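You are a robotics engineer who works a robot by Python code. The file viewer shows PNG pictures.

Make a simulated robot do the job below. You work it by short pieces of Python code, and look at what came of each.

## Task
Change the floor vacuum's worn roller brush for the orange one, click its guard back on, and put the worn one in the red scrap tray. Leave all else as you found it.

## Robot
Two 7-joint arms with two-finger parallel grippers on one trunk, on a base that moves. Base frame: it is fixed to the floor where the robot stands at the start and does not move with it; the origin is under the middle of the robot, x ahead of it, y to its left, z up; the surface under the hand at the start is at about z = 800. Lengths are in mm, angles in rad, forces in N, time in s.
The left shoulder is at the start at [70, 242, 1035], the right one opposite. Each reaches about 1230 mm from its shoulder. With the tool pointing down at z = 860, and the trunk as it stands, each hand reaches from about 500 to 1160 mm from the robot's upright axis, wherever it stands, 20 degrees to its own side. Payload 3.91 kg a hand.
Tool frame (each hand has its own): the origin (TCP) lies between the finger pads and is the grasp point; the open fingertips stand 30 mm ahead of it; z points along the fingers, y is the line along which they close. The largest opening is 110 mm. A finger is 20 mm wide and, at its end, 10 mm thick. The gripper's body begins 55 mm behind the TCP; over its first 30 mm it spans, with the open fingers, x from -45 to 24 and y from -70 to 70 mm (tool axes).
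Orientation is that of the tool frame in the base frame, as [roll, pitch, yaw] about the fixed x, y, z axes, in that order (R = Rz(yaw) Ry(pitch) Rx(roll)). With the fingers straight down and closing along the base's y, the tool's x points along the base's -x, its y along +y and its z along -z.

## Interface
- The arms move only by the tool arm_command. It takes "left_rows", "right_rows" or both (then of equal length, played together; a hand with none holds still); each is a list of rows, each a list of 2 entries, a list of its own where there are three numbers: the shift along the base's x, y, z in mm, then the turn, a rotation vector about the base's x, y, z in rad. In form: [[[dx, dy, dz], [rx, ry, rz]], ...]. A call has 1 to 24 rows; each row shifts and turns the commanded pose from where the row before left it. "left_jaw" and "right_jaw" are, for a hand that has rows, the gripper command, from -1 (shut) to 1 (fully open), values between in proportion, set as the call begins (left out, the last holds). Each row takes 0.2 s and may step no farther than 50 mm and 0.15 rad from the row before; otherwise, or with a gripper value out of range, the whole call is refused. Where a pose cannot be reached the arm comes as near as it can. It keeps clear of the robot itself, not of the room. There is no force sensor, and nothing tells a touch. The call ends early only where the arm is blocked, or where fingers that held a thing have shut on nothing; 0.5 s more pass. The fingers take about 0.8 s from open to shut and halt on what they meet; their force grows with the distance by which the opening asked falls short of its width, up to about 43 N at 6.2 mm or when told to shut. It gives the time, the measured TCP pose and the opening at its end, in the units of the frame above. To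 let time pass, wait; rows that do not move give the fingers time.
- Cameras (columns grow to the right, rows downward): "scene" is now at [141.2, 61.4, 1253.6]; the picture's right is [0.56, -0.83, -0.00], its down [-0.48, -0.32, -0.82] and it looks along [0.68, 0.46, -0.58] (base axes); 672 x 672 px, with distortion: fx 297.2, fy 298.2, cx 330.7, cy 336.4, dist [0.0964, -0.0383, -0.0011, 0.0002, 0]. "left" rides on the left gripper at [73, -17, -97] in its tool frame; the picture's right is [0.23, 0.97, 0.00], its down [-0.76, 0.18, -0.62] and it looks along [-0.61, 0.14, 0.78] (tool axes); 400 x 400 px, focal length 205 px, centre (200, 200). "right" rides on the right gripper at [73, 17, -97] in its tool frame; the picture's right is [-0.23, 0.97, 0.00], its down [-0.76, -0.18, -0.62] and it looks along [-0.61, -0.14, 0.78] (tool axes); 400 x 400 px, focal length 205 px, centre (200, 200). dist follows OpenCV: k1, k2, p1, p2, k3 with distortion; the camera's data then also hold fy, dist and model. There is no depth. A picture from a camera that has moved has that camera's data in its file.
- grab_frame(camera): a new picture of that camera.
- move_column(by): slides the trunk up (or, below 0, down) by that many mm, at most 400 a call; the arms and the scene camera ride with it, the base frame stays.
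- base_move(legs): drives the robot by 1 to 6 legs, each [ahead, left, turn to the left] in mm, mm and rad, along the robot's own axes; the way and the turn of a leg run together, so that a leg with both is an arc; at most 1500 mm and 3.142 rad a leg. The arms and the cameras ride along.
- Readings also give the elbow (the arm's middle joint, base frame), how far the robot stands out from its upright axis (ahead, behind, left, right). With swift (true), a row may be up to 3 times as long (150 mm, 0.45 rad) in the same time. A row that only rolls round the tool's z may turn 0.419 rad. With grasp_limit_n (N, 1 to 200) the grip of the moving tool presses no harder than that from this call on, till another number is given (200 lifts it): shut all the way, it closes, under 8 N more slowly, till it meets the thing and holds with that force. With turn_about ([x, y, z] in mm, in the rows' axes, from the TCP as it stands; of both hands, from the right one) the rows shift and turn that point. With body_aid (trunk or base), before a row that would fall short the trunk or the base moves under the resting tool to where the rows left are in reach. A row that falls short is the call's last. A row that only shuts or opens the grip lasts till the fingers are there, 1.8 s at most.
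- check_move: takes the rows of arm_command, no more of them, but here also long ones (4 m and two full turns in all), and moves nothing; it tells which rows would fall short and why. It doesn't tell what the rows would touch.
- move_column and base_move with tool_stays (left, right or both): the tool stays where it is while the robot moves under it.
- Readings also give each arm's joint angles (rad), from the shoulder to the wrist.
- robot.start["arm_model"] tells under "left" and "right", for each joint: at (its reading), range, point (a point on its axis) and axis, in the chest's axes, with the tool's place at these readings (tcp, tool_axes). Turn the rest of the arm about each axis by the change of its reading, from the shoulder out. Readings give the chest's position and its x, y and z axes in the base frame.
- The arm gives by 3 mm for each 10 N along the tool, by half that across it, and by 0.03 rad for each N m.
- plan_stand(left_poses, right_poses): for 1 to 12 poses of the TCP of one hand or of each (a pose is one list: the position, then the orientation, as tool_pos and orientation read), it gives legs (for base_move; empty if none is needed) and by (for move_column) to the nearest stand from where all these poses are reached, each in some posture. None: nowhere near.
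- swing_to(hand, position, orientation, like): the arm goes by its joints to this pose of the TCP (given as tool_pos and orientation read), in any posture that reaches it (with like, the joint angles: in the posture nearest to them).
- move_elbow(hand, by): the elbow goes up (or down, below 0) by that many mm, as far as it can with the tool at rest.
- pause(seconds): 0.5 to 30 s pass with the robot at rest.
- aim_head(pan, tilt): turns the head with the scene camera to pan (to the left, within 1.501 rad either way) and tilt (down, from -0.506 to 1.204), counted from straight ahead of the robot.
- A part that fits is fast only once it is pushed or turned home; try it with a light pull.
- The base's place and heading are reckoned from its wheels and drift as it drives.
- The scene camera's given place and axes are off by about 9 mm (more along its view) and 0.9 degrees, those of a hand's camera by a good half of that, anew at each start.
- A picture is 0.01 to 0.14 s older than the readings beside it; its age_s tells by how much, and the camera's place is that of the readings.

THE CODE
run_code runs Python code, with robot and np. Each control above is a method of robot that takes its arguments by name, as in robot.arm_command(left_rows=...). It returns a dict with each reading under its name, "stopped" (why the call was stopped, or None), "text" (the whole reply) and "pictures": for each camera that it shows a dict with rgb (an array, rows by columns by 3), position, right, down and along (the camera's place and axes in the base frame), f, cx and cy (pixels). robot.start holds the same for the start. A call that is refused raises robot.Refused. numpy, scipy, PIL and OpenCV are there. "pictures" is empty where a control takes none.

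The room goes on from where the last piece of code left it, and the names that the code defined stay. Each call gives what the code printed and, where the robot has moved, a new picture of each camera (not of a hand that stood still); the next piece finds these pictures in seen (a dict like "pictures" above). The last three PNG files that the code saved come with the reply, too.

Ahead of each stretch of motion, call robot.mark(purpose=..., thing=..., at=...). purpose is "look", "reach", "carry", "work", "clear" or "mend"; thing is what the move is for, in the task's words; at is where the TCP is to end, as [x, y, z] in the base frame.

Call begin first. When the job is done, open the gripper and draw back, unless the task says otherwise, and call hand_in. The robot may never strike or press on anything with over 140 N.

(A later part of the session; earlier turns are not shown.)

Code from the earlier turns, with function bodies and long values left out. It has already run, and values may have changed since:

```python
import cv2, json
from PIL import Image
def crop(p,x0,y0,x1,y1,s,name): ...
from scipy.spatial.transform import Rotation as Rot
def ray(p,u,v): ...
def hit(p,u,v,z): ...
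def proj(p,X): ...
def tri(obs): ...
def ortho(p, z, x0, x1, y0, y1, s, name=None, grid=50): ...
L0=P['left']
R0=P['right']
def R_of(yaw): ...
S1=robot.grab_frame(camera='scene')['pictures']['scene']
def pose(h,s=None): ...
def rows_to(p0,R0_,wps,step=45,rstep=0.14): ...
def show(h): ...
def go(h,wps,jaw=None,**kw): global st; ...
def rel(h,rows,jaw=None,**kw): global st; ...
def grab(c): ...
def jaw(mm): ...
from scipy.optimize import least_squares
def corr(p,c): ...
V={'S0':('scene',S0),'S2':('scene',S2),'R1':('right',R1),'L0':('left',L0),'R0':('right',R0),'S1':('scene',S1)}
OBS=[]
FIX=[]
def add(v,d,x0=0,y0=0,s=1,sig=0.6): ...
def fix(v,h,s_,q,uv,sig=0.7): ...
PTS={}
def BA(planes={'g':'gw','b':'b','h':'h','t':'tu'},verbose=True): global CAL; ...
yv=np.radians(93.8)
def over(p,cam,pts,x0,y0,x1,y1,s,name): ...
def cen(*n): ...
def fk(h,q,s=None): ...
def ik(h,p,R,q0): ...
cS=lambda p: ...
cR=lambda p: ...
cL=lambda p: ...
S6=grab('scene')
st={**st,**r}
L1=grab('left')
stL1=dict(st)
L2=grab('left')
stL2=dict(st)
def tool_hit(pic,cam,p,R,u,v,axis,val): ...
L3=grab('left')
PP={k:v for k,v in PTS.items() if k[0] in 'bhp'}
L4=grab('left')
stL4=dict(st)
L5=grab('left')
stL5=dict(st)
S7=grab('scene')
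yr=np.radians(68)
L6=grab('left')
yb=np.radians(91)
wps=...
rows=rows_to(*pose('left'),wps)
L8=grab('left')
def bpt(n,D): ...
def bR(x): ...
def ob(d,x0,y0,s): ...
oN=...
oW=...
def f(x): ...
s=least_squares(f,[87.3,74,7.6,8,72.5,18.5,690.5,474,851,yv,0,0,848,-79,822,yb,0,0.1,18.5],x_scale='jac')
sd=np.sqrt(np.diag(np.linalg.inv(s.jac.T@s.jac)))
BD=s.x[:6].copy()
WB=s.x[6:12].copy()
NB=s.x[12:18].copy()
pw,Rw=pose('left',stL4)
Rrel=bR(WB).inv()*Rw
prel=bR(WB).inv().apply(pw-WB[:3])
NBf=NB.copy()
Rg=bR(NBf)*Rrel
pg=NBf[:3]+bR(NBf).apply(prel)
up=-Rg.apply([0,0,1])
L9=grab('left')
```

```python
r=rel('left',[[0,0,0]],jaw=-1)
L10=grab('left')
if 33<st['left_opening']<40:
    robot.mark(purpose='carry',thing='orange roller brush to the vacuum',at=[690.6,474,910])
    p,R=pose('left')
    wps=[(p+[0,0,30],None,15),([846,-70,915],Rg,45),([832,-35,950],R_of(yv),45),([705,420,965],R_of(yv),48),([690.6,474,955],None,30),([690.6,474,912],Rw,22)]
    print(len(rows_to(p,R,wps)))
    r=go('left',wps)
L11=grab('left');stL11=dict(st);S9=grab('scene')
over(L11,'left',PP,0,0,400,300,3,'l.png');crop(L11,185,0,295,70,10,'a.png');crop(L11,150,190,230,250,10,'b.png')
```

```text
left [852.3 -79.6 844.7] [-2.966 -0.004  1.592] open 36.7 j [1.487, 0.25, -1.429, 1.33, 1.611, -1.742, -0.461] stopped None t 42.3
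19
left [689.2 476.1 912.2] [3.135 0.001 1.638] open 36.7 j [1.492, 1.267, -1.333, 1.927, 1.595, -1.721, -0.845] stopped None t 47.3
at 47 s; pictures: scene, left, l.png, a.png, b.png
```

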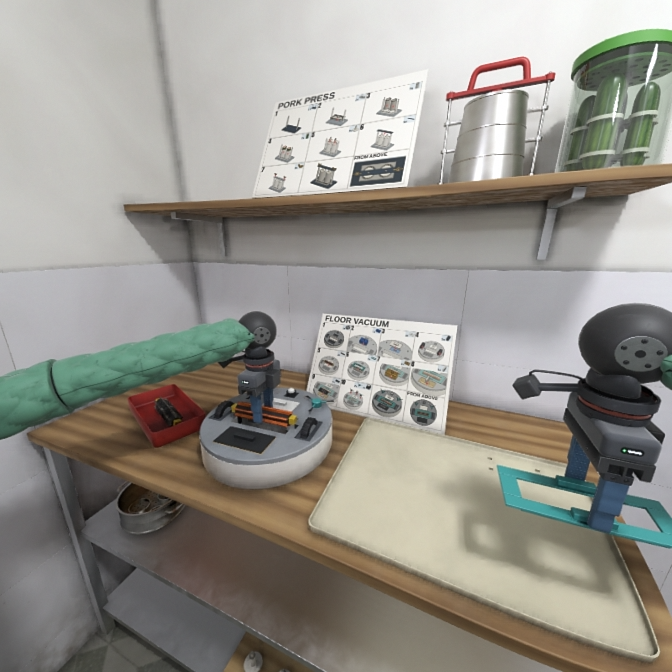

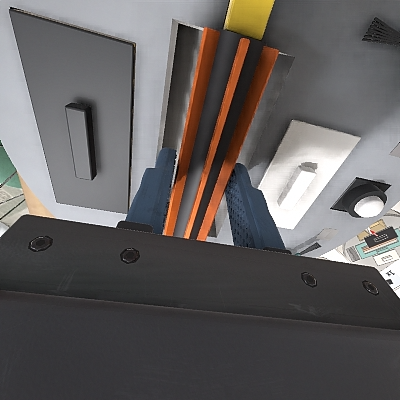

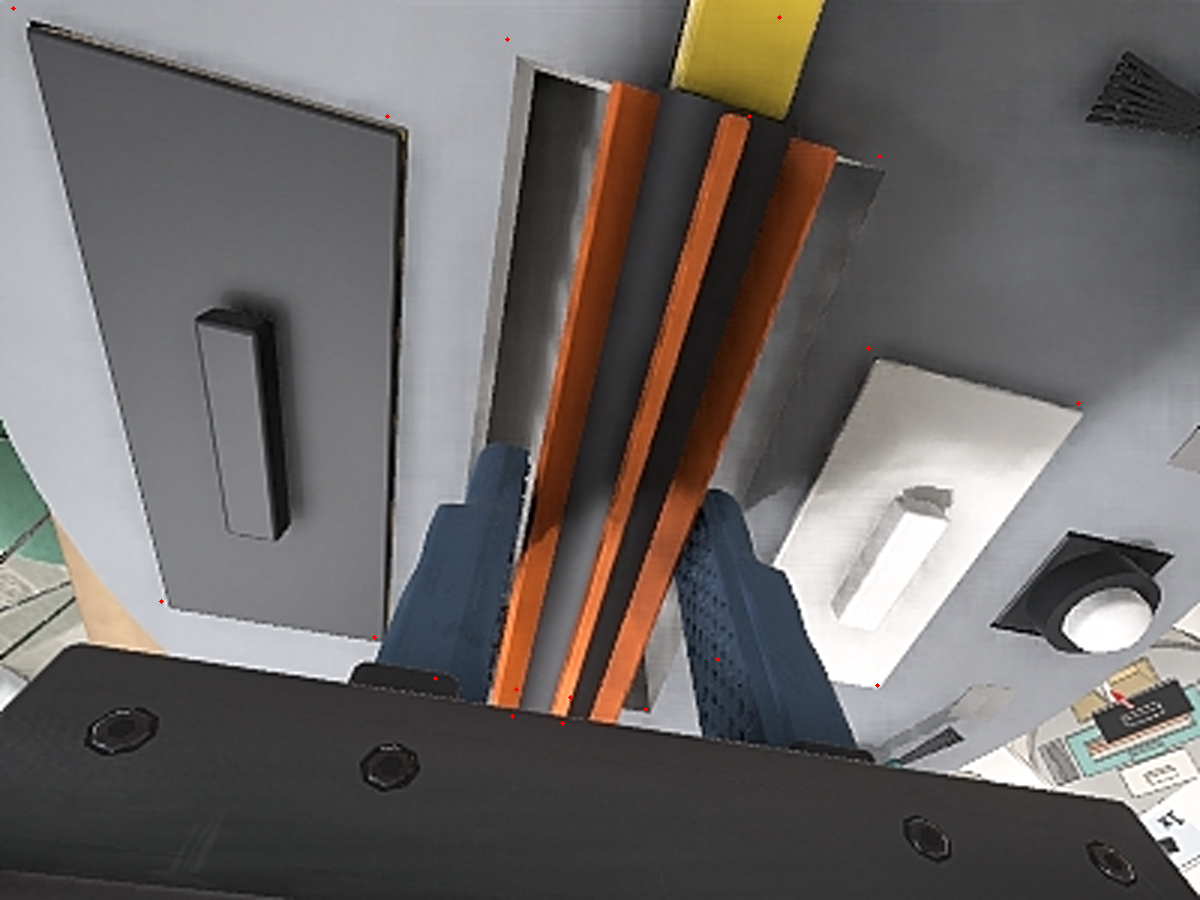

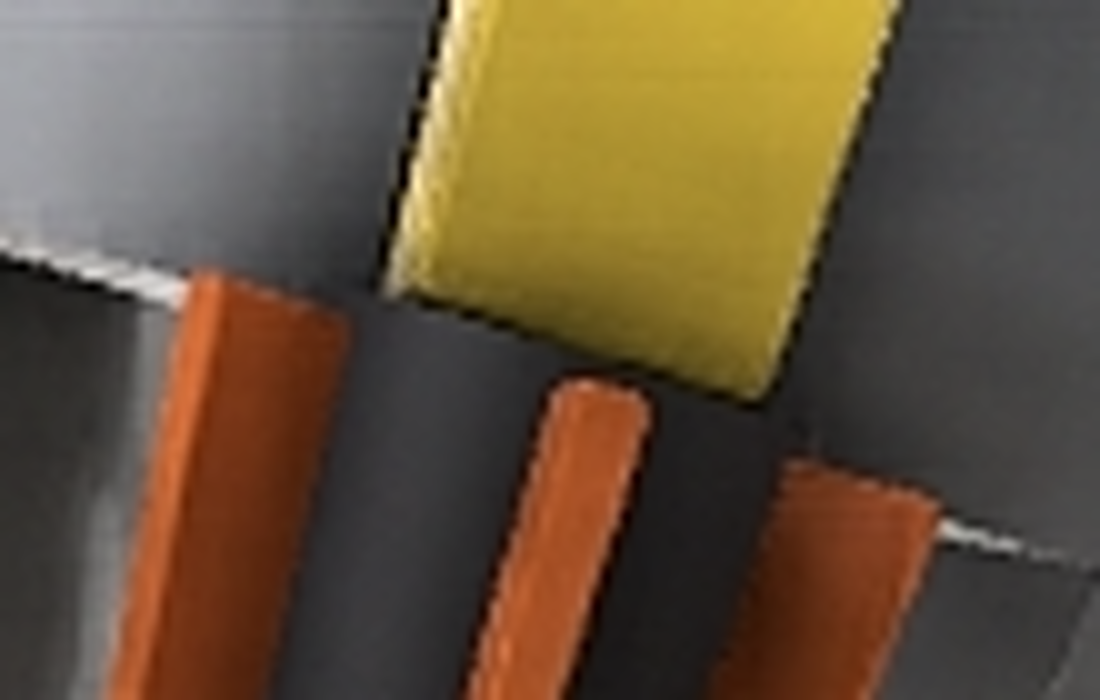

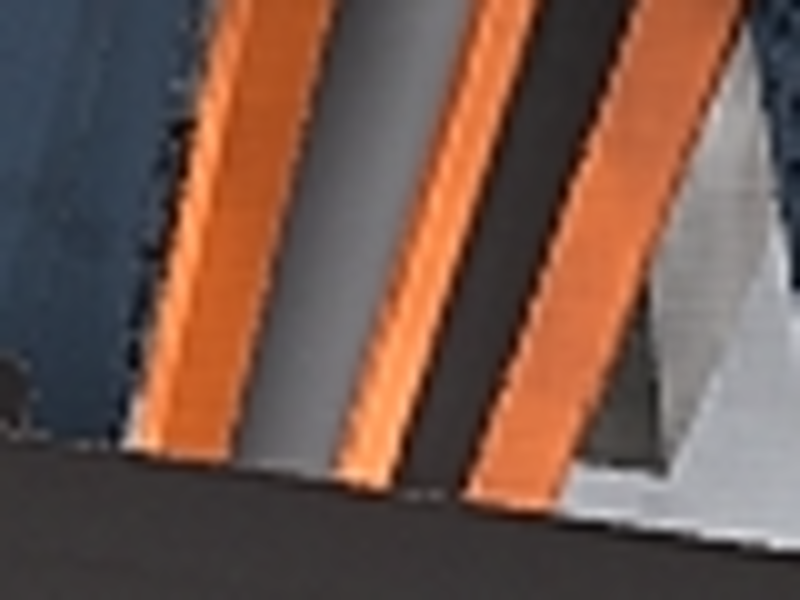

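```python
def d3(d): return ob(d,0,0,3)
LO={'L1':{o[1]:o[2] for o in OBS if o[0]=='L1' and o[1][0] in 'bhp'},'L2':{o[1]:o[2] for o in OBS if o[0]=='L2' and o[1][0] in 'bhp'}}
LO['L1'].update(d3(dict(cNL=(932,400),cFL=(1012,421),cNR=(887,481),kNL=(342,231),kFL=(380,239),kNR=(344,387),kFR=(379,395))))
LO['L2'].update(d3(dict(hFR=(870,662),cNL=(1053,507),cFL=(1155,530),cNR=(977,601),kNL=(215,294),kFL=(271,305),kNR=(243,502),kFR=(289,509))))
LO['L4']=d3(dict(bFL=(328,99),hNL=(969,409),pFL=(1003,159),piFL=(829,98),kNL=(46,365),kFL=(126,383),kNR=(127,624),kFR=(187,632),cNR=(1079,721),cNL=(1191,618)))
LO['L5']=d3(dict(bFL=(389,105),bNR=(151,612),bFR=(375,647),hNL=(897,351),hFL=(1117,410),hFR=(894,701),pNL=(513,22),pFL=(909,150),pFR=(652,722),cNL=(1095,537),cNR=(1010,637),kNL=(169,311),kFL=(233,322),kNR=(208,535),kFR=(260,543)))
LO['L11']=d3(dict(bNL=(27,25),bFL=(402,133),bNR=(168,607),bFR=(382,638),hNL=(877,358),hFL=(1082,409),hFR=(879,687),pNL=(517,56),pFL=(885,170),pFR=(650,712),cNL=(1071,531),cFL=(1175,554),cNR=(990,626),kNL=(195,321),kFL=(254,333),kNR=(226,533),kFR=(276,540)))
LV={'L1':(L1,stL1),'L2':(L2,stL2),'L4':(L4,stL4),'L5':(L5,stL5),'L11':(L11,stL11)}
def moved(pic,p,d):
    q=dict(pic);Rm=Rot.from_rotvec(d[3:6])
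    q['position']=p+d[:3]+Rm.apply(pic['position']-p)
    for k in('right','down','along'):q[k]=Rm.apply(pic[k])
    return q
def BA2():
    global C2,X2,D2
    names=sorted({k for o in LO.values() for k in o});vs=list(LO)
    X0=[PTS[n] if n in PTS else hit(cL(L1),*LO['L1'][n],880 if n[0]=='k' else 871) for n in names]
    x0=np.concatenate([CAL['left'],np.zeros(6*len(vs))]+X0);k0=6+6*len(vs)
    def f(x):
        res=[];X=dict(zip(names,x[k0:].reshape(-1,3)))
        for i,v in enumerate(vs):
            d=x[6+6*i:12+6*i];pic=moved(corr(LV[v][0],x[:6]),pose('left',LV[v][1])[0],d)
            res.append(((proj(pic,[X[n] for n in LO[v]])-np.array(list(LO[v].values())))/0.45).ravel())
        for i,v in enumerate(vs): res.append(x[6+6*i:12+6*i]/[.6,.6,.6,.004,.004,.004])
        for v,q,uv,s in FIX:
            if v[0]=='L':res.append((proj(corr(V[v][1],x[:6]),q)[0]-uv)/1.0)
        z=np.array([X[n][2] for n in names if n[0]=='p']);res.append((z-z.mean())/.3)
        return np.concatenate(res)
    s=least_squares(f,x0,x_scale='jac',loss='soft_l1');print('rms',np.sqrt(np.mean(s.fun**2)),np.abs(s.fun).max(),s.x[:6])
    C2=s.x[:6];X2=dict(zip(names,s.x[k0:].reshape(-1,3)));D2={}
    for i,v in enumerate(vs):
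        d=s.x[6+6*i:12+6*i];D2[v]=d;p,R=pose('left',LV[v][1]);Rt=Rot.from_rotvec(d[3:])*R
        print(v,d,'tcp',p+d[:3],Rt.as_euler('xyz'),'axis pt',p+d[:3]+Rt.apply([0,0,22.3]))
    c=np.mean([X2[k] for k in('psNL','psFL','psNR','psFR')],0);d=X2['psNL']+X2['psFL']-X2['psNR']-X2['psFR']
    print('slots',c,np.arctan2(d[1],d[0]),np.linalg.norm(d)/2,np.linalg.norm(X2['psNL']-X2['psFL']),np.linalg.norm(X2['psNR']-X2['psFR']))
BA2()
# brush in hand: shift of orange against worn
def inhand(pic,s_,oa,lines):
    p,R=pose('left',s_);c=corr(pic,C2)
    def f(x):
        Rb=R*Rot.from_euler('x',np.pi)*Rot.from_euler('ZYX',x[3:6]);pb=p+(R*Rot.from_euler('x',np.pi)).apply(x[:3]);res=[]
        for k,uv in oa.items():res+=list((proj(c,pb+Rb.apply(bpt(k,BD)))[0]-uv)/.4)
        for k,uv in lines.items():
            a,b=proj(c,[pb+Rb.apply(bpt('FL'+k,BD)),pb+Rb.apply(bpt('FR'+k,BD))]);t=(b-a)/np.linalg.norm(b-a);e=uv-a;res.append((t[0]*e[1]-t[1]*e[0])/.4)
        res+=[x[4]/.004,(x[2]+22.3)/1]
        return np.array(res)
    s=least_squares(f,[0,0,-22,0,0,0],x_scale='jac');print(s.x,s.fun.round(1));return s.x
hw=inhand(L5,stL5,ob({'FL0':(630,375),'FL-60':(218,260),'FL60':(943,487)},185,0,10),ob({'0':(384,487),'-60':(152,451),'60':(562,510)},150,190,10))
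hn=inhand(L11,stL11,ob({'FL0':(615,386),'FL-60':(209,272),'FL60':(935,500)},185,0,10),ob({'0':(370,486),'-60':(153,452),'60':(551,510)},150,190,10))
```

```text
rms 0.5753835599272016 2.8699723449941024 [-1.567  1.149  6.987  0.001  0.009  0.003]
L1 [-0.023  0.042  0.014 -0.     0.     0.001] tcp [ 689.977  473.142 1000.214] [-3.141  0.006  1.641] axis pt [689.964 473.007 977.915]
L2 [ 0.329 -0.628  0.142 -0.002 -0.    -0.   ] tcp [690.429 474.272 922.342] [ 3.14  -0.001  1.641] axis pt [690.47  474.3   900.042]
L4 [ 1.722 -0.045  0.1    0.001  0.001  0.002] tcp [692.422 474.055 873.4  ] [ 3.141 -0.002  1.643] axis pt [692.43  474.095 851.1  ]
L5 [-0.315  0.052  0.079  0.001 -0.    -0.002] tcp [689.485 472.552 904.179] [-3.139 -0.001  1.639] axis pt [689.437 472.566 881.879]
L11 [-1.428  0.5   -0.393  0.    -0.    -0.   ] tcp [687.772 476.6   911.807] [3.135 0.001 1.638] axis pt [687.923 476.593 889.508]
slots [692.53  470.604 866.206] 1.6360569249694652 180.66011638122055 17.414569843947827 17.44562317259976
[ -0.52   -2.048 -23.543   0.001   0.003  -0.005] [ 0.6  0.3 -1.4 -0.2  0.9  0.1 -0.6  1.1 -0.6  0.8 -1.2]
[ -1.65   -2.551 -24.215  -0.002   0.001  -0.031] [ 0.2  0.3 -0.8 -0.1  0.6 -0.1  0.2 -0.8  0.6  0.3 -1.9]
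at 47 s; pictures: none, as the robot has not moved
```

```python
def edge_pts(pic,a,b,n=30,w=3.0):
    g=cv2.cvtColor(pic['rgb'],cv2.COLOR_RGB2GRAY).astype(np.float32)
    from scipy.ndimage import map_coordinates
    a,b=np.array(a,float),np.array(b,float);t=(b-a)/np.linalg.norm(b-a);nn=np.array([-t[1],t[0]]);out=[]
    ss=np.arange(-w,w+.01,.1)
    for u in np.linspace(0,1,n):
        c=a+(b-a)*u;pr=0
        for k in(-1.5,-.5,.5,1.5):
            q=c+t*k+ss[:,None]*nn-.5;pr=pr+map_coordinates(g,[q[:,1],q[:,0]],order=3,mode='nearest')
        out.append(c+nn*ss[np.argmax(np.abs(np.gradient(pr)))])
    return np.array(out)
ey=np.array([np.cos(1.637),np.sin(1.637),0]);ex=np.array([ey[1],-ey[0],0]);c0=np.array([690.6,474,0])
def lat(pic,a,b,z,e=ex,cal=None):
    c=corr(pic,CAL['left'] if cal is None else cal);X=np.array([hit(c,*q,z) for q in edge_pts(pic,np.array(a)/3,np.array(b)/3,12,2.0)])-c0
    o=ey if e is ex else ex
    k=np.polyfit(X@o,X@e,1);return round(float(np.median(X@e)),2),round(float(k[0]),3)
for nm,pic,nw,fw,bl,we in[('L1',L1,((548,90),(486,510)),((768,160),(645,530)),((270,46),(465,103)),((800,268),(915,299))),
  ('L2',L2,((521,60),(476,420)),((858,175),(755,440)),((85,16),(395,107)),((880,339),(1045,382))),
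  ('L4',L4,((481,20),(444,440)),((992,182),(890,378)),((20,6),(310,93)),((990,414),(1180,460))),
  ('L5',L5,((511,45),(468,430)),((900,172),(845,300)),((70,6),(375,100)),((915,356),(1100,405))),
  ('L11',L11,((515,75),(474,430)),((878,188),(830,303)),((45,30),(385,128)),((895,363),(1065,405)))]:
    print(nm,'near wall',lat(pic,*nw,870.8),'far wall',lat(pic,*fw,870.8),'| black end',lat(pic,*bl,872.6,ey),'white end',lat(pic,*we,873,ey))
S10=S9
a=ortho(cS(S7),871,560,820,340,620,2,grid=0);b=ortho(cS(S9),871,560,820,340,620,2,grid=0);c=ortho(cS(S6),871,560,820,340,620,2,grid=0)
over(S9,'scene',PP,215,385,325,465,10,'s.png');over(S7,'scene',PP,215,385,325,465,10,'s2.png')
```

```text
L1 near wall (-31.53, 0.014) far wall (33.92, 0.007) | black end (60.93, -0.006) white end (44.51, -0.004)
L2 near wall (-33.62, 0.001) far wall (34.05, -0.003) | black end (61.04, -0.009) white end (45.2, 0.002)
L4 near wall (-34.6, 0.003) far wall (32.85, -0.01) | black end (60.13, -0.005) white end (44.42, 0.006)
L5 near wall (-32.92, 0.0) far wall (34.51, 0.002) | black end (59.9, -0.002) white end (44.49, -0.003)
L11 near wall (-31.8, 0.001) far wall (36.13, 0.006) | black end (59.57, -0.009) white end (43.71, -0.006)
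at 47 s; pictures: s.png, s2.png
```

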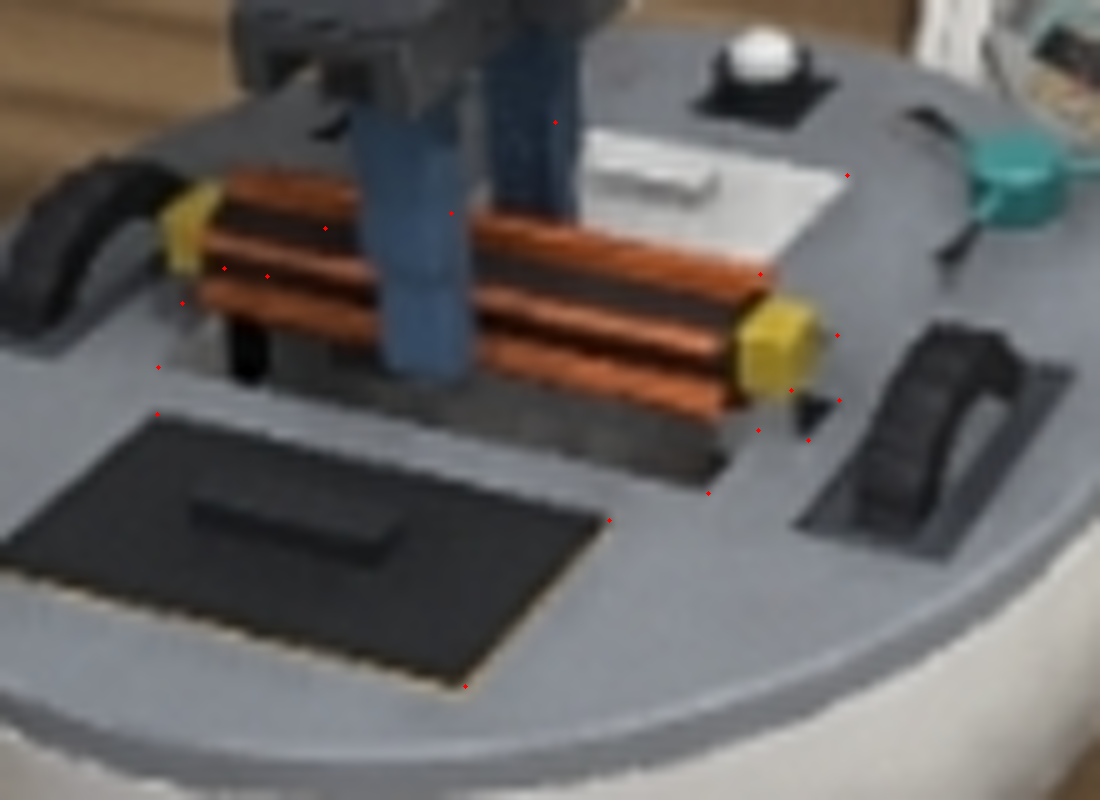

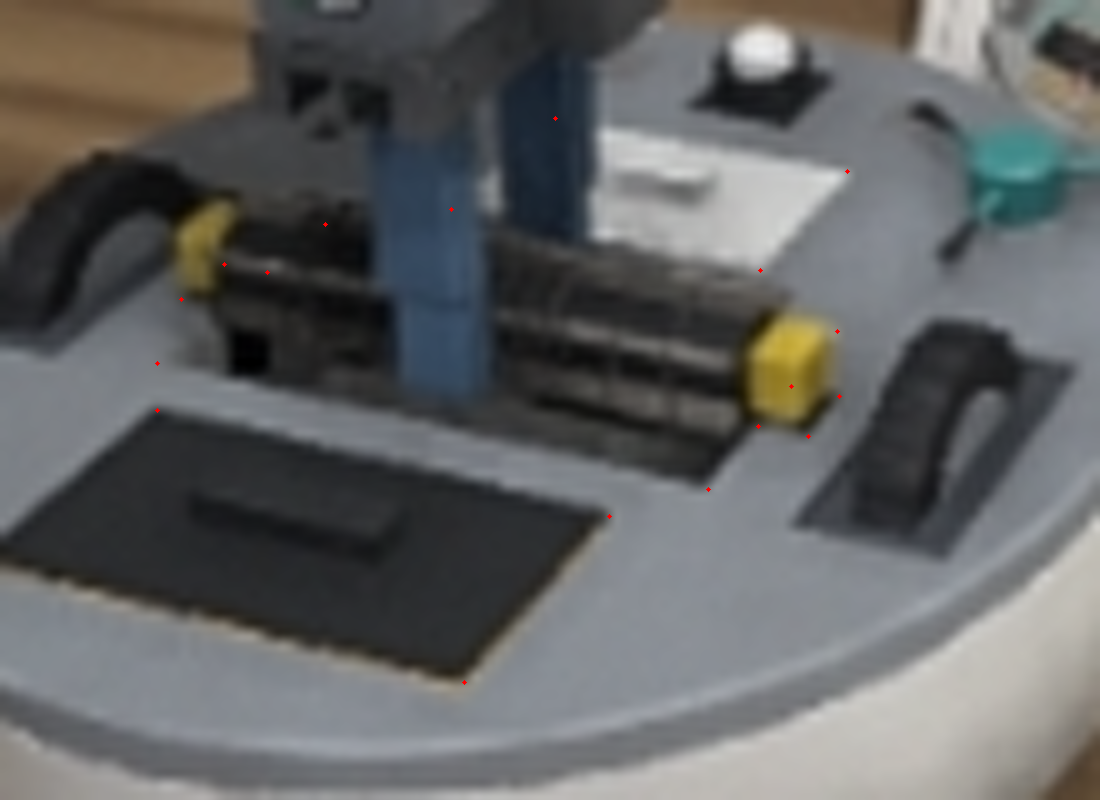

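```python
robot.mark(purpose='carry',thing='orange roller brush into its slots',at=[693,474,873])
rv=ey*0.036+np.array([0,0,0.003])
r=rel('left',[[2.4,-1.0,-5,*(rv/2)],[2.3,-1.0,-4,*(rv/2)],[0,0,0]])
def measure(pic,s_):
    c=cL(pic);p,R=pose('left',s_);out={}
    for nm,(a,b,z,e) in dict(nw=((-33,68),(-33,5),870.8,ex),fw=((34.5,72),(34.5,48),870.8,ex),bl=((-100,60),(-57,60),872.6,ey),we=((52,44.4),(85,44.4),873,ey)).items():
        off=0
        for w_ in(4,2):
            A,B=[c0+ex*q[0]+ey*q[1]+[0,0,z]+e*off for q in(a,b)]
            u=proj(c,[A,B]);X=np.array([hit(c,*q,z) for q in edge_pts(pic,u[0],u[1],12,w_)])-c0
            val=np.median(X@e);off+=val-(A-c0)@e
        k=np.polyfit(X@(ey if e is ex else ex),X@e,1)[0];out[nm]=(round(float(val),2),round(float(k),3))
    ax=p+R.apply([0,0,22.3])-c0
    print(out,'lateral',round(ax@ex-(out['nw'][0]+out['fw'][0])/2,2),'along',round(ax@ey-(out['bl'][0]+out['we'][0]-104.55)/2,2),'z',ax[2].round(1))
measure(L4,stL4);measure(L5,stL5);measure(L11,stL11)
L12=grab('left');stL12=dict(st);measure(L12,stL12)
over(L12,'left',PP,0,0,400,300,3,'l.png')
```

```text
left [692.7 473.5 903.8] [-3.107  0.006  1.644] open 36.7 j [1.484, 1.248, -1.339, 1.904, 1.614, -1.738, -0.84] stopped None t 48.4
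{'nw': (-34.62, 0.005), 'fw': (32.84, 0.013), 'bl': (60.12, 0.011), 'we': (44.4, 0.001)} lateral 1.03 along 0.13 z 851.0
{'nw': (-32.95, 0.001), 'fw': (34.53, 0.006), 'bl': (59.88, -0.001), 'we': (44.48, 0.0)} lateral -1.75 along -1.35 z 881.8
{'nw': (-31.79, 0.002), 'fw': (36.1, 0.008), 'bl': (59.58, -0.002), 'we': (43.76, 0.002)} lateral -3.27 along 2.77 z 889.9
{'nw': (-32.78, 0.002), 'fw': (35.05, 0.003), 'bl': (59.57, 0.005), 'we': (43.86, -0.009)} lateral 0.16 along -0.22 z 881.5
at 48 s; pictures: scene, left, l.png
```

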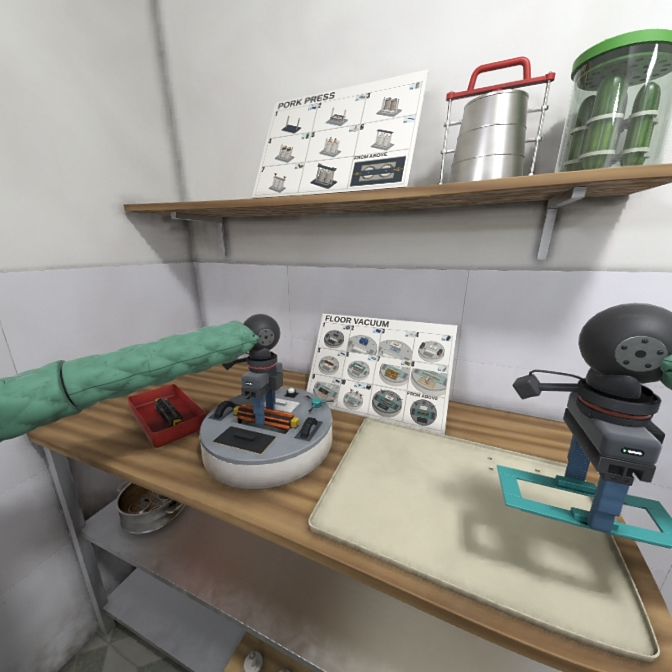

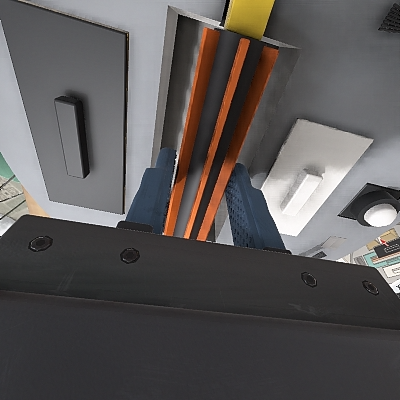

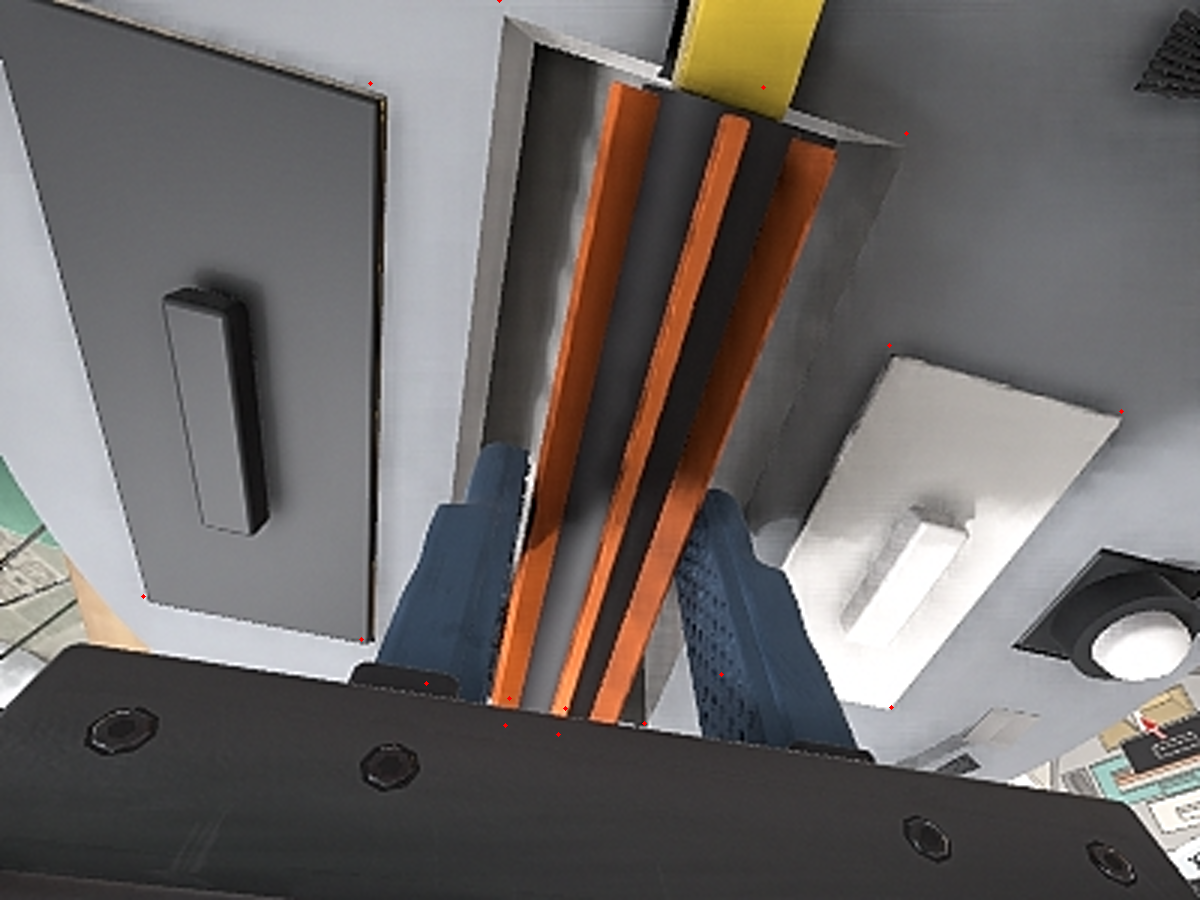

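```python
r=rel('left',[[0.2,0.7,-1.5,0,0,-0.002],[0,0,-2.5],[0,0,-3],[0,0,-4]])
L13=grab('left');stL13=dict(st);measure(L13,stL13);S11=grab('scene')
over(L13,'left',PP,0,0,400,300,3,'l.png');over(S11,'scene',PP,215,385,325,465,10,'s.png')
```

```text
left [692.1 474.  902.6] [-3.116  0.004  1.645] open 36.7 j [1.475, 1.246, -1.337, 1.901, 1.606, -1.73, -0.843] stopped None t 49.5
{'nw': (-33.45, 0.001), 'fw': (34.21, 0.006), 'bl': (60.62, 0.006), 'we': (44.97, -0.007)} lateral 0.55 along -0.71 z 880.3
at 50 s; pictures: scene, l.png, s.png
```

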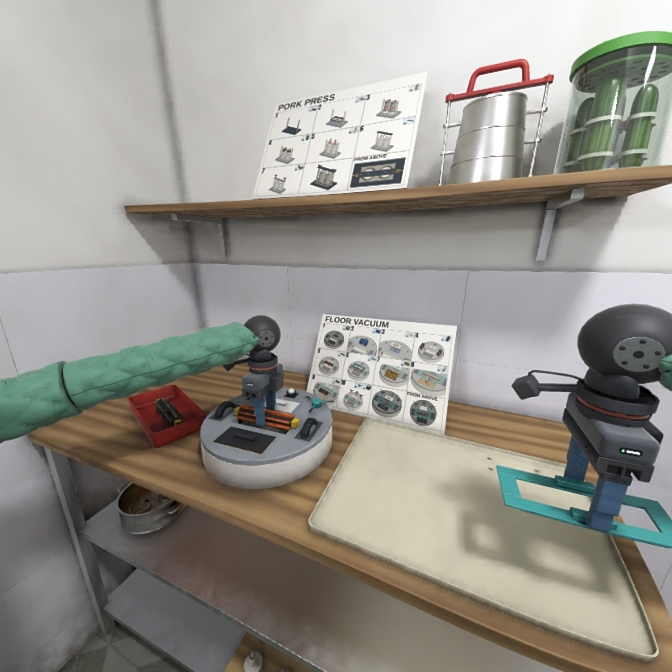

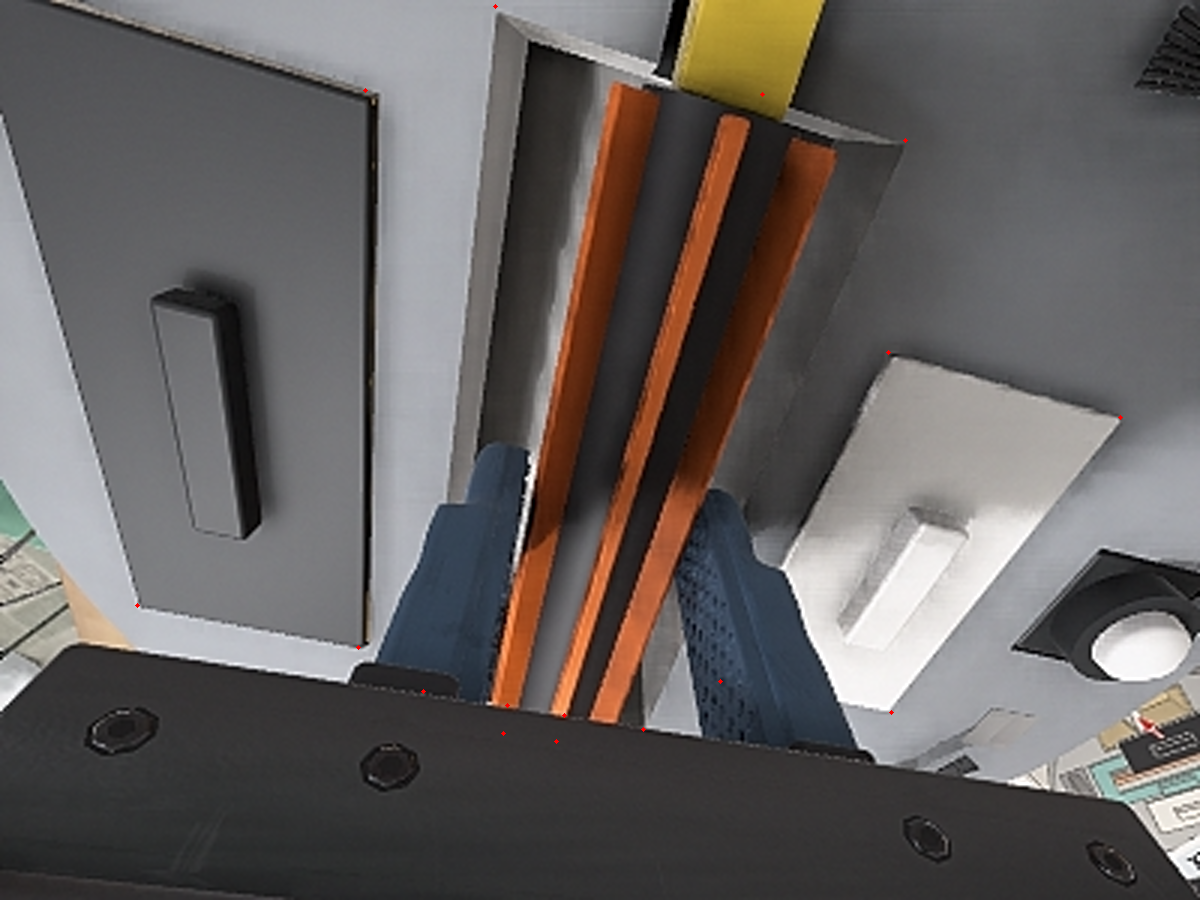

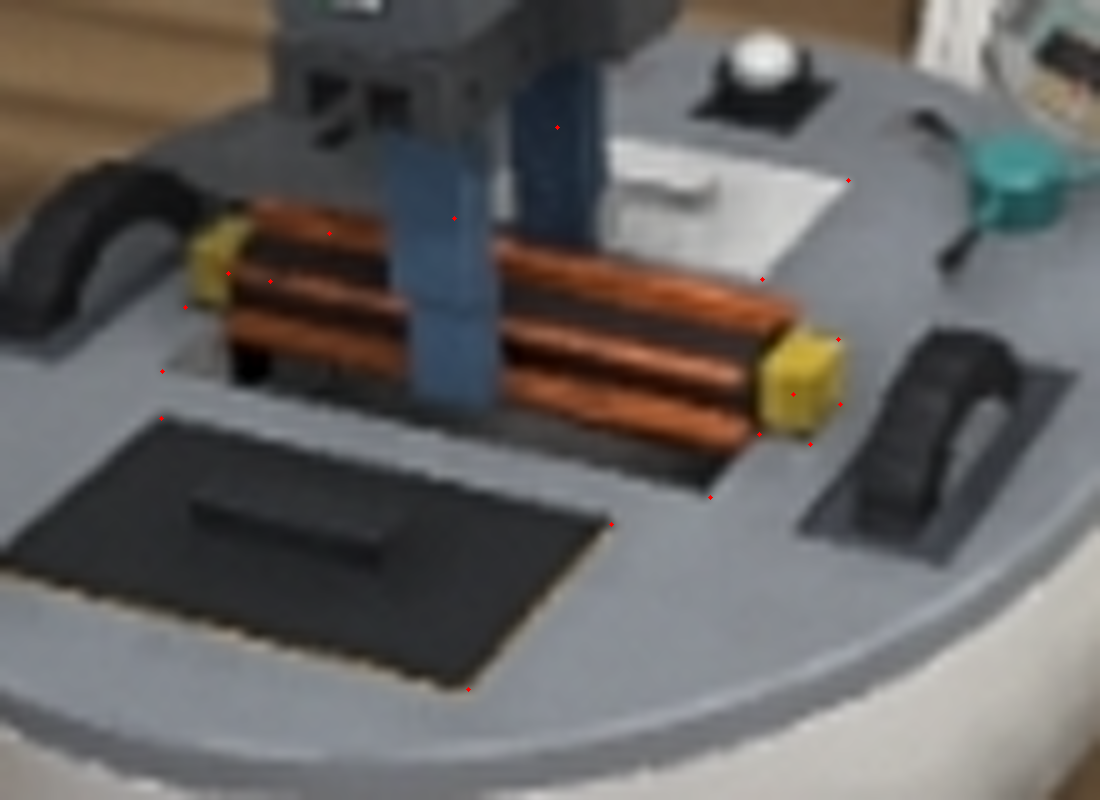

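```python
robot.mark(purpose='mend',thing='orange roller brush into its slots',at=[691.5,474.7,904])
r=rel('left',[[0,0,7],[-0.4,0.1,3.5],[-0.6,0.2,0],[0,0,0]])
L14=grab('left');stL14=dict(st);measure(L14,stL14)
im=np.hstack([cv2.resize(p['rgb'][0:60,205:285],None,fx=6,fy=6,interpolation=cv2.INTER_CUBIC) for p in(L12,L13,L14)])
im2=np.hstack([cv2.resize(p['rgb'][0:60,205:285],None,fx=6,fy=6,interpolation=cv2.INTER_CUBIC) for p in(L3,L4,L5)])
Image.fromarray(np.vstack([im,im2])).save('a.png')
```

```text
left [692.8 473.6 901.8] [-3.109  0.008  1.647] open 36.7 j [1.475, 1.248, -1.332, 1.906, 1.613, -1.735, -0.838] stopped None t 50.6
{'nw': (-33.7, 0.002), 'fw': (33.59, 0.002), 'bl': (59.55, 0.003), 'we': (44.14, -0.002)} lateral 1.5 along -0.3 z 879.5
at 51 s; pictures: scene, a.png
```

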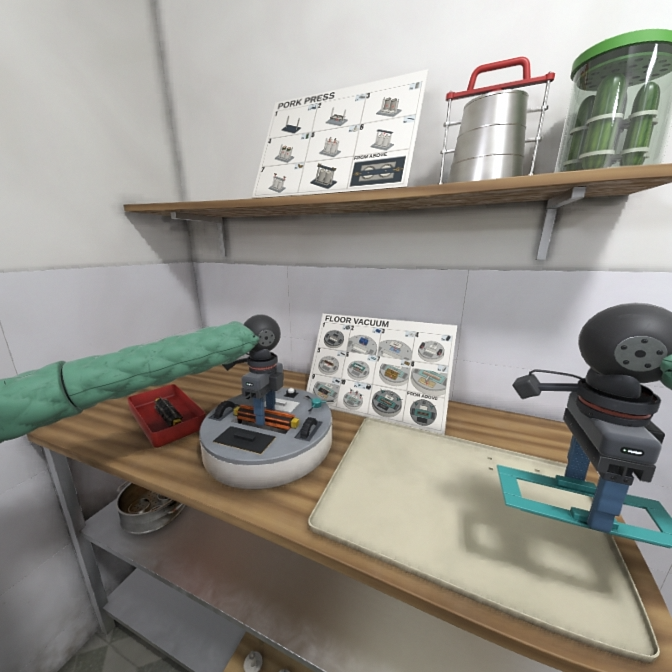

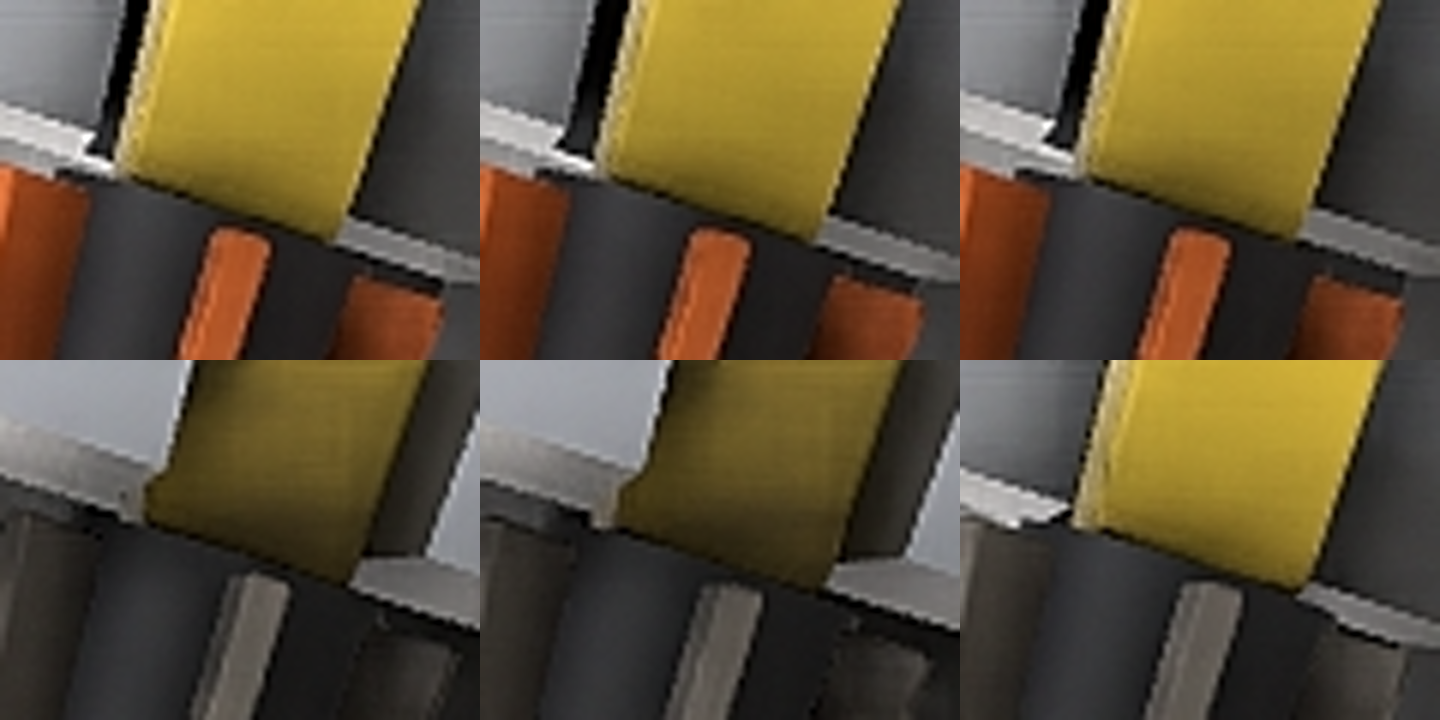

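```python
def camR(p):
    A=np.stack([p['right'],p['down'],p['along']],1);U,_,Vt=np.linalg.svd(A);return Rot.from_matrix(U@Vt)
MT={}
for h,pic in(('left',L0),('right',R0)):
    p,R=pose(h,robot.start);MT[h]=(R.inv().apply(pic['position']-p),R.inv()*camR(pic));print(MT[h][0],MT[h][1].as_matrix().T)
def tp(h,pic):
    R=camR(pic)*MT[h][1].inv();return np.array(pic['position'])-R.apply(MT[h][0]),R
def sp(h,pic):
    p,R=tp(h,pic);return {h+'_tool_pos':p,h+'_orientation':R.as_euler('xyz')}
for n in(3,4,5,11,12,13,14):
    pic=globals()['L%d'%n];s_=sp('left',pic);print(n,*s_.values(),globals()['stL%d'%n]['left_tool_pos']);measure(pic,s_)
for pic in(L12,L13,L14):
    print(pic['rgb'][12,216:232].mean(1).astype(int))
```

```text
[ 74.011 -18.398 -97.711] [[ 0.227  0.974 -0.   ]
 [-0.762  0.177 -0.623]
 [-0.607  0.142  0.782]]
[ 74.489  15.592 -98.082] [[-0.228  0.974 -0.002]
 [-0.761 -0.18  -0.624]
 [-0.607 -0.141  0.782]]
3 [689.894 471.151 872.985] [ 3.141 -0.     1.639] [690.6, 474.0, 873.2]
{'nw': (-34.46, 0.008), 'fw': (32.71, 0.007), 'bl': (60.15, 0.012), 'we': (44.6, -0.015)} lateral 0.0 along -2.89 z 850.7
4 [689.93  471.32  873.167] [3.141 0.001 1.639] [690.7, 474.1, 873.3]
{'nw': (-34.62, 0.005), 'fw': (32.84, 0.013), 'bl': (60.12, 0.011), 'we': (44.4, 0.001)} lateral 0.05 along -2.64 z 850.9
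5 [691.907 471.517 904.164] [-3.14   0.002  1.642] [689.8, 472.5, 904.1]
{'nw': (-32.95, 0.001), 'fw': (34.53, 0.006), 'bl': (59.88, -0.001), 'we': (44.48, 0.0)} lateral 0.3 along -2.5 z 881.9
11 [691.966 474.407 912.032] [3.135 0.    1.638] [689.2, 476.1, 912.2]
{'nw': (-31.79, 0.002), 'fw': (36.1, 0.008), 'bl': (59.58, -0.002), 'we': (43.76, 0.002)} lateral -0.62 along 0.91 z 889.7
12 [694.981 471.228 903.647] [-3.107  0.006  1.645] [692.7, 473.5, 903.8]
{'nw': (-32.78, 0.002), 'fw': (35.05, 0.003), 'bl': (59.57, 0.005), 'we': (43.86, -0.009)} lateral 2.28 along -2.63 z 881.4
13 [694.769 472.17  901.833] [-3.115  0.004  1.645] [692.1, 474.0, 902.6]
{'nw': (-33.45, 0.001), 'fw': (34.21, 0.006), 'bl': (60.62, 0.006), 'we': (44.97, -0.007)} lateral 3.07 along -2.71 z 879.5
14 [694.255 470.781 901.544] [-3.108  0.01   1.646] [692.8, 473.6, 901.8]
{'nw': (-33.7, 0.002), 'fw': (33.59, 0.002), 'bl': (59.55, 0.003), 'we': (44.14, -0.002)} lateral 2.73 along -3.25 z 879.3
[121 118 117 113 111 110 126  45   0   0  10 179 164 149 150 154]
[115 110 108 108 116  79   0   4   6   0   8 162 153 135 127 136]
[115 114 112 106 105 108 111   1   1   0   7 161 152 140 132 143]
at 51 s; pictures: none, as the robot has not moved
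```

```python
def lat2(pic,a,b,z,w=1.6):
    c=cL(pic);X=np.array([hit(c,*q,z) for q in edge_pts(pic,a,b,8,w)])-c0;return round(float(np.median(X@ex)),2)
U=lambda x,y,k=0:(205+(x-480*k)/6,y/6)
print('L14 slot near',lat2(L14,U(1075,18,2),U(1058,110,2),871),'block near bottom',lat2(L14,U(1100,18,2),U(1080,130,2),871.5),'block far top',lat2(L14,U(1373,18,2),U(1315,190,2),887.3))
print('L4 slot near',lat2(L4,U(668,15,1),U(652,95,1),871),'slot far',lat2(L4,U(945,75,1),U(910,175,1),871),'block far top',lat2(L4,U(890,15,1),U(840,175,1),859))
print('L3 slot near',lat2(L3,U(190,15),U(173,95),871),'slot far',lat2(L3,U(467,75),U(432,175),871),'block far top',lat2(L3,U(418,15),U(366,175),859))
print('L5 block near',lat2(L5,U(1103,15,2),U(1078,130,2),874),'block far top',lat2(L5,U(1378,15,2),U(1318,190,2),890))
```

```text
L14 slot near -8.42 block near bottom -6.54 block far top 9.34
L4 slot near -9.2 slot far 7.74 block far top 6.38
L3 slot near -9.17 slot far 7.67 block far top 6.6
L5 block near -7.59 block far top 8.23
at 51 s; pictures: none, as the robot has not moved
```

```python
def full(pic):
    s_=sp('left',pic);measure(pic,s_);p,R=tp('left',pic);c=cL(pic);za=(p+R.apply([0,0,22.3]))[2]
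    def line(a,b,tz):
        X=np.array([p+R.apply(tool_hit(pic,'left',p,R,*q,2,tz)) for q in edge_pts(pic,np.array(a)/3,np.array(b)/3,25,1.6)])-c0
        k=np.polyfit(X@ey,X@ex,1);ok=np.abs(np.polyval(k,X@ey)-X@ex)<0.6;return np.polyfit((X@ey)[ok],(X@ex)[ok],1).round(4)
    print(' brush edges (slope,offset)',line((608,100),(545,420),13),line((830,170),(622,700),13),line((743,140),(572,700),4),'rpy',s_['left_orientation'])
    print(' gap row',pic['rgb'][12,216:232].mean(1).astype(int))
full(L14)
r=rel('left',[[-0.6,0.4,2.0,0.003,0,-0.003],[-1.0,0.5,0,0.003,0,-0.003],[0,0,0]])
L15=grab('left');full(L15);crop(L15,185,0,295,70,8,'a.png')
```

```text
{'nw': (-33.7, 0.002), 'fw': (33.59, 0.002), 'bl': (59.55, 0.003), 'we': (44.14, -0.002)} lateral 2.73 along -3.25 z 879.3
 brush edges (slope,offset) [  0.001 -14.913] [-0.003 17.93 ] [-0.001  3.514] rpy [-3.108  0.01   1.646]
 gap row [115 114 112 106 105 108 111   1   1   0   7 161 152 140 132 143]
left [691.3 473.7 905.1] [-3.109 -0.002  1.635] open 36.7 j [1.478, 1.25, -1.332, 1.909, 1.606, -1.742, -0.846] stopped None t 52.0
{'nw': (-32.35, 0.002), 'fw': (35.03, -0.001), 'bl': (60.99, -0.002), 'we': (45.37, -0.004)} lateral 1.06 along -2.08 z 880.6
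 brush edges (slope,offset) [  0.003 -15.054] [ 0.01  17.695] [0.008 3.189] rpy [-3.11  -0.002  1.637]
 gap row [117 113 110 105 100  96  93  95 102   0   6 164 166 160 138 145]
at 52 s; pictures: scene, a.png
```

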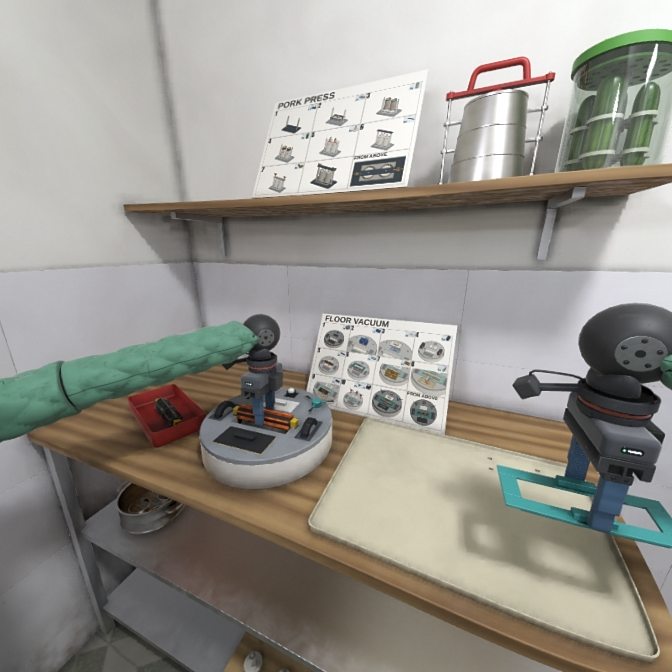

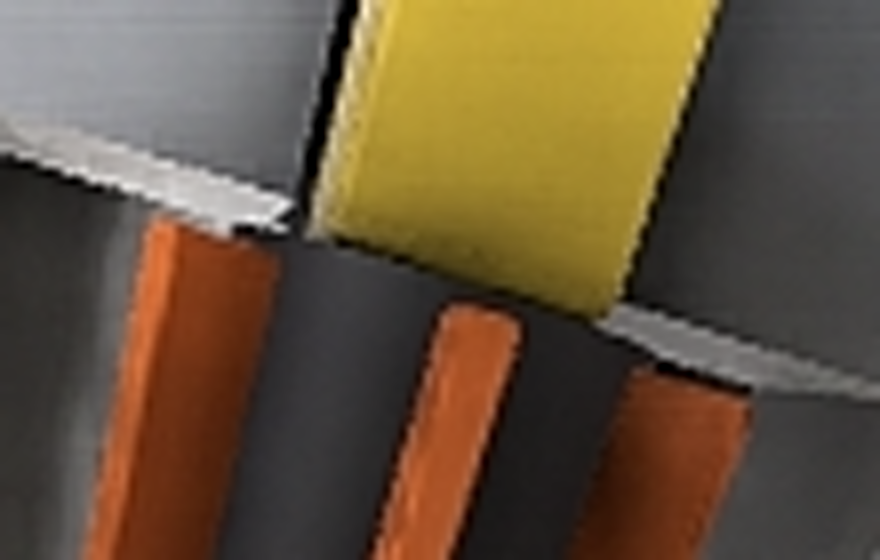

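```python
robot.mark(purpose='carry',thing='orange roller brush into its slots',at=[691,474,873])
r=rel('left',[[-0.45,-0.1,-1.5,0,0,0.003],[0,0,-1.5],[0,0,-1.5],[0,0,-2]])
L16=grab('left');full(L16);crop(L16,185,0,295,70,8,'a.png');S12=grab('scene');over(S12,'scene',PP,215,385,325,465,10,'s.png')
```

```text
left [692.  473.9 899.5] [-3.108 -0.005  1.64 ] open 36.7 j [1.47, 1.25, -1.333, 1.908, 1.6, -1.737, -0.843] stopped None t 53.0
{'nw': (-32.68, -0.002), 'fw': (34.61, 0.005), 'bl': (60.38, 0.001), 'we': (45.09, -0.007)} lateral 1.29 along -1.81 z 875.5
 brush edges (slope,offset) [  0.003 -15.432] [ 0.01  17.702] [0.005 3.065] rpy [-3.109 -0.003  1.64 ]
 gap row [125 119 116 109 105 100  95  96 109   0   6 151 149 141 133 150]
at 53 s; pictures: scene, left, a.png, s.png
```

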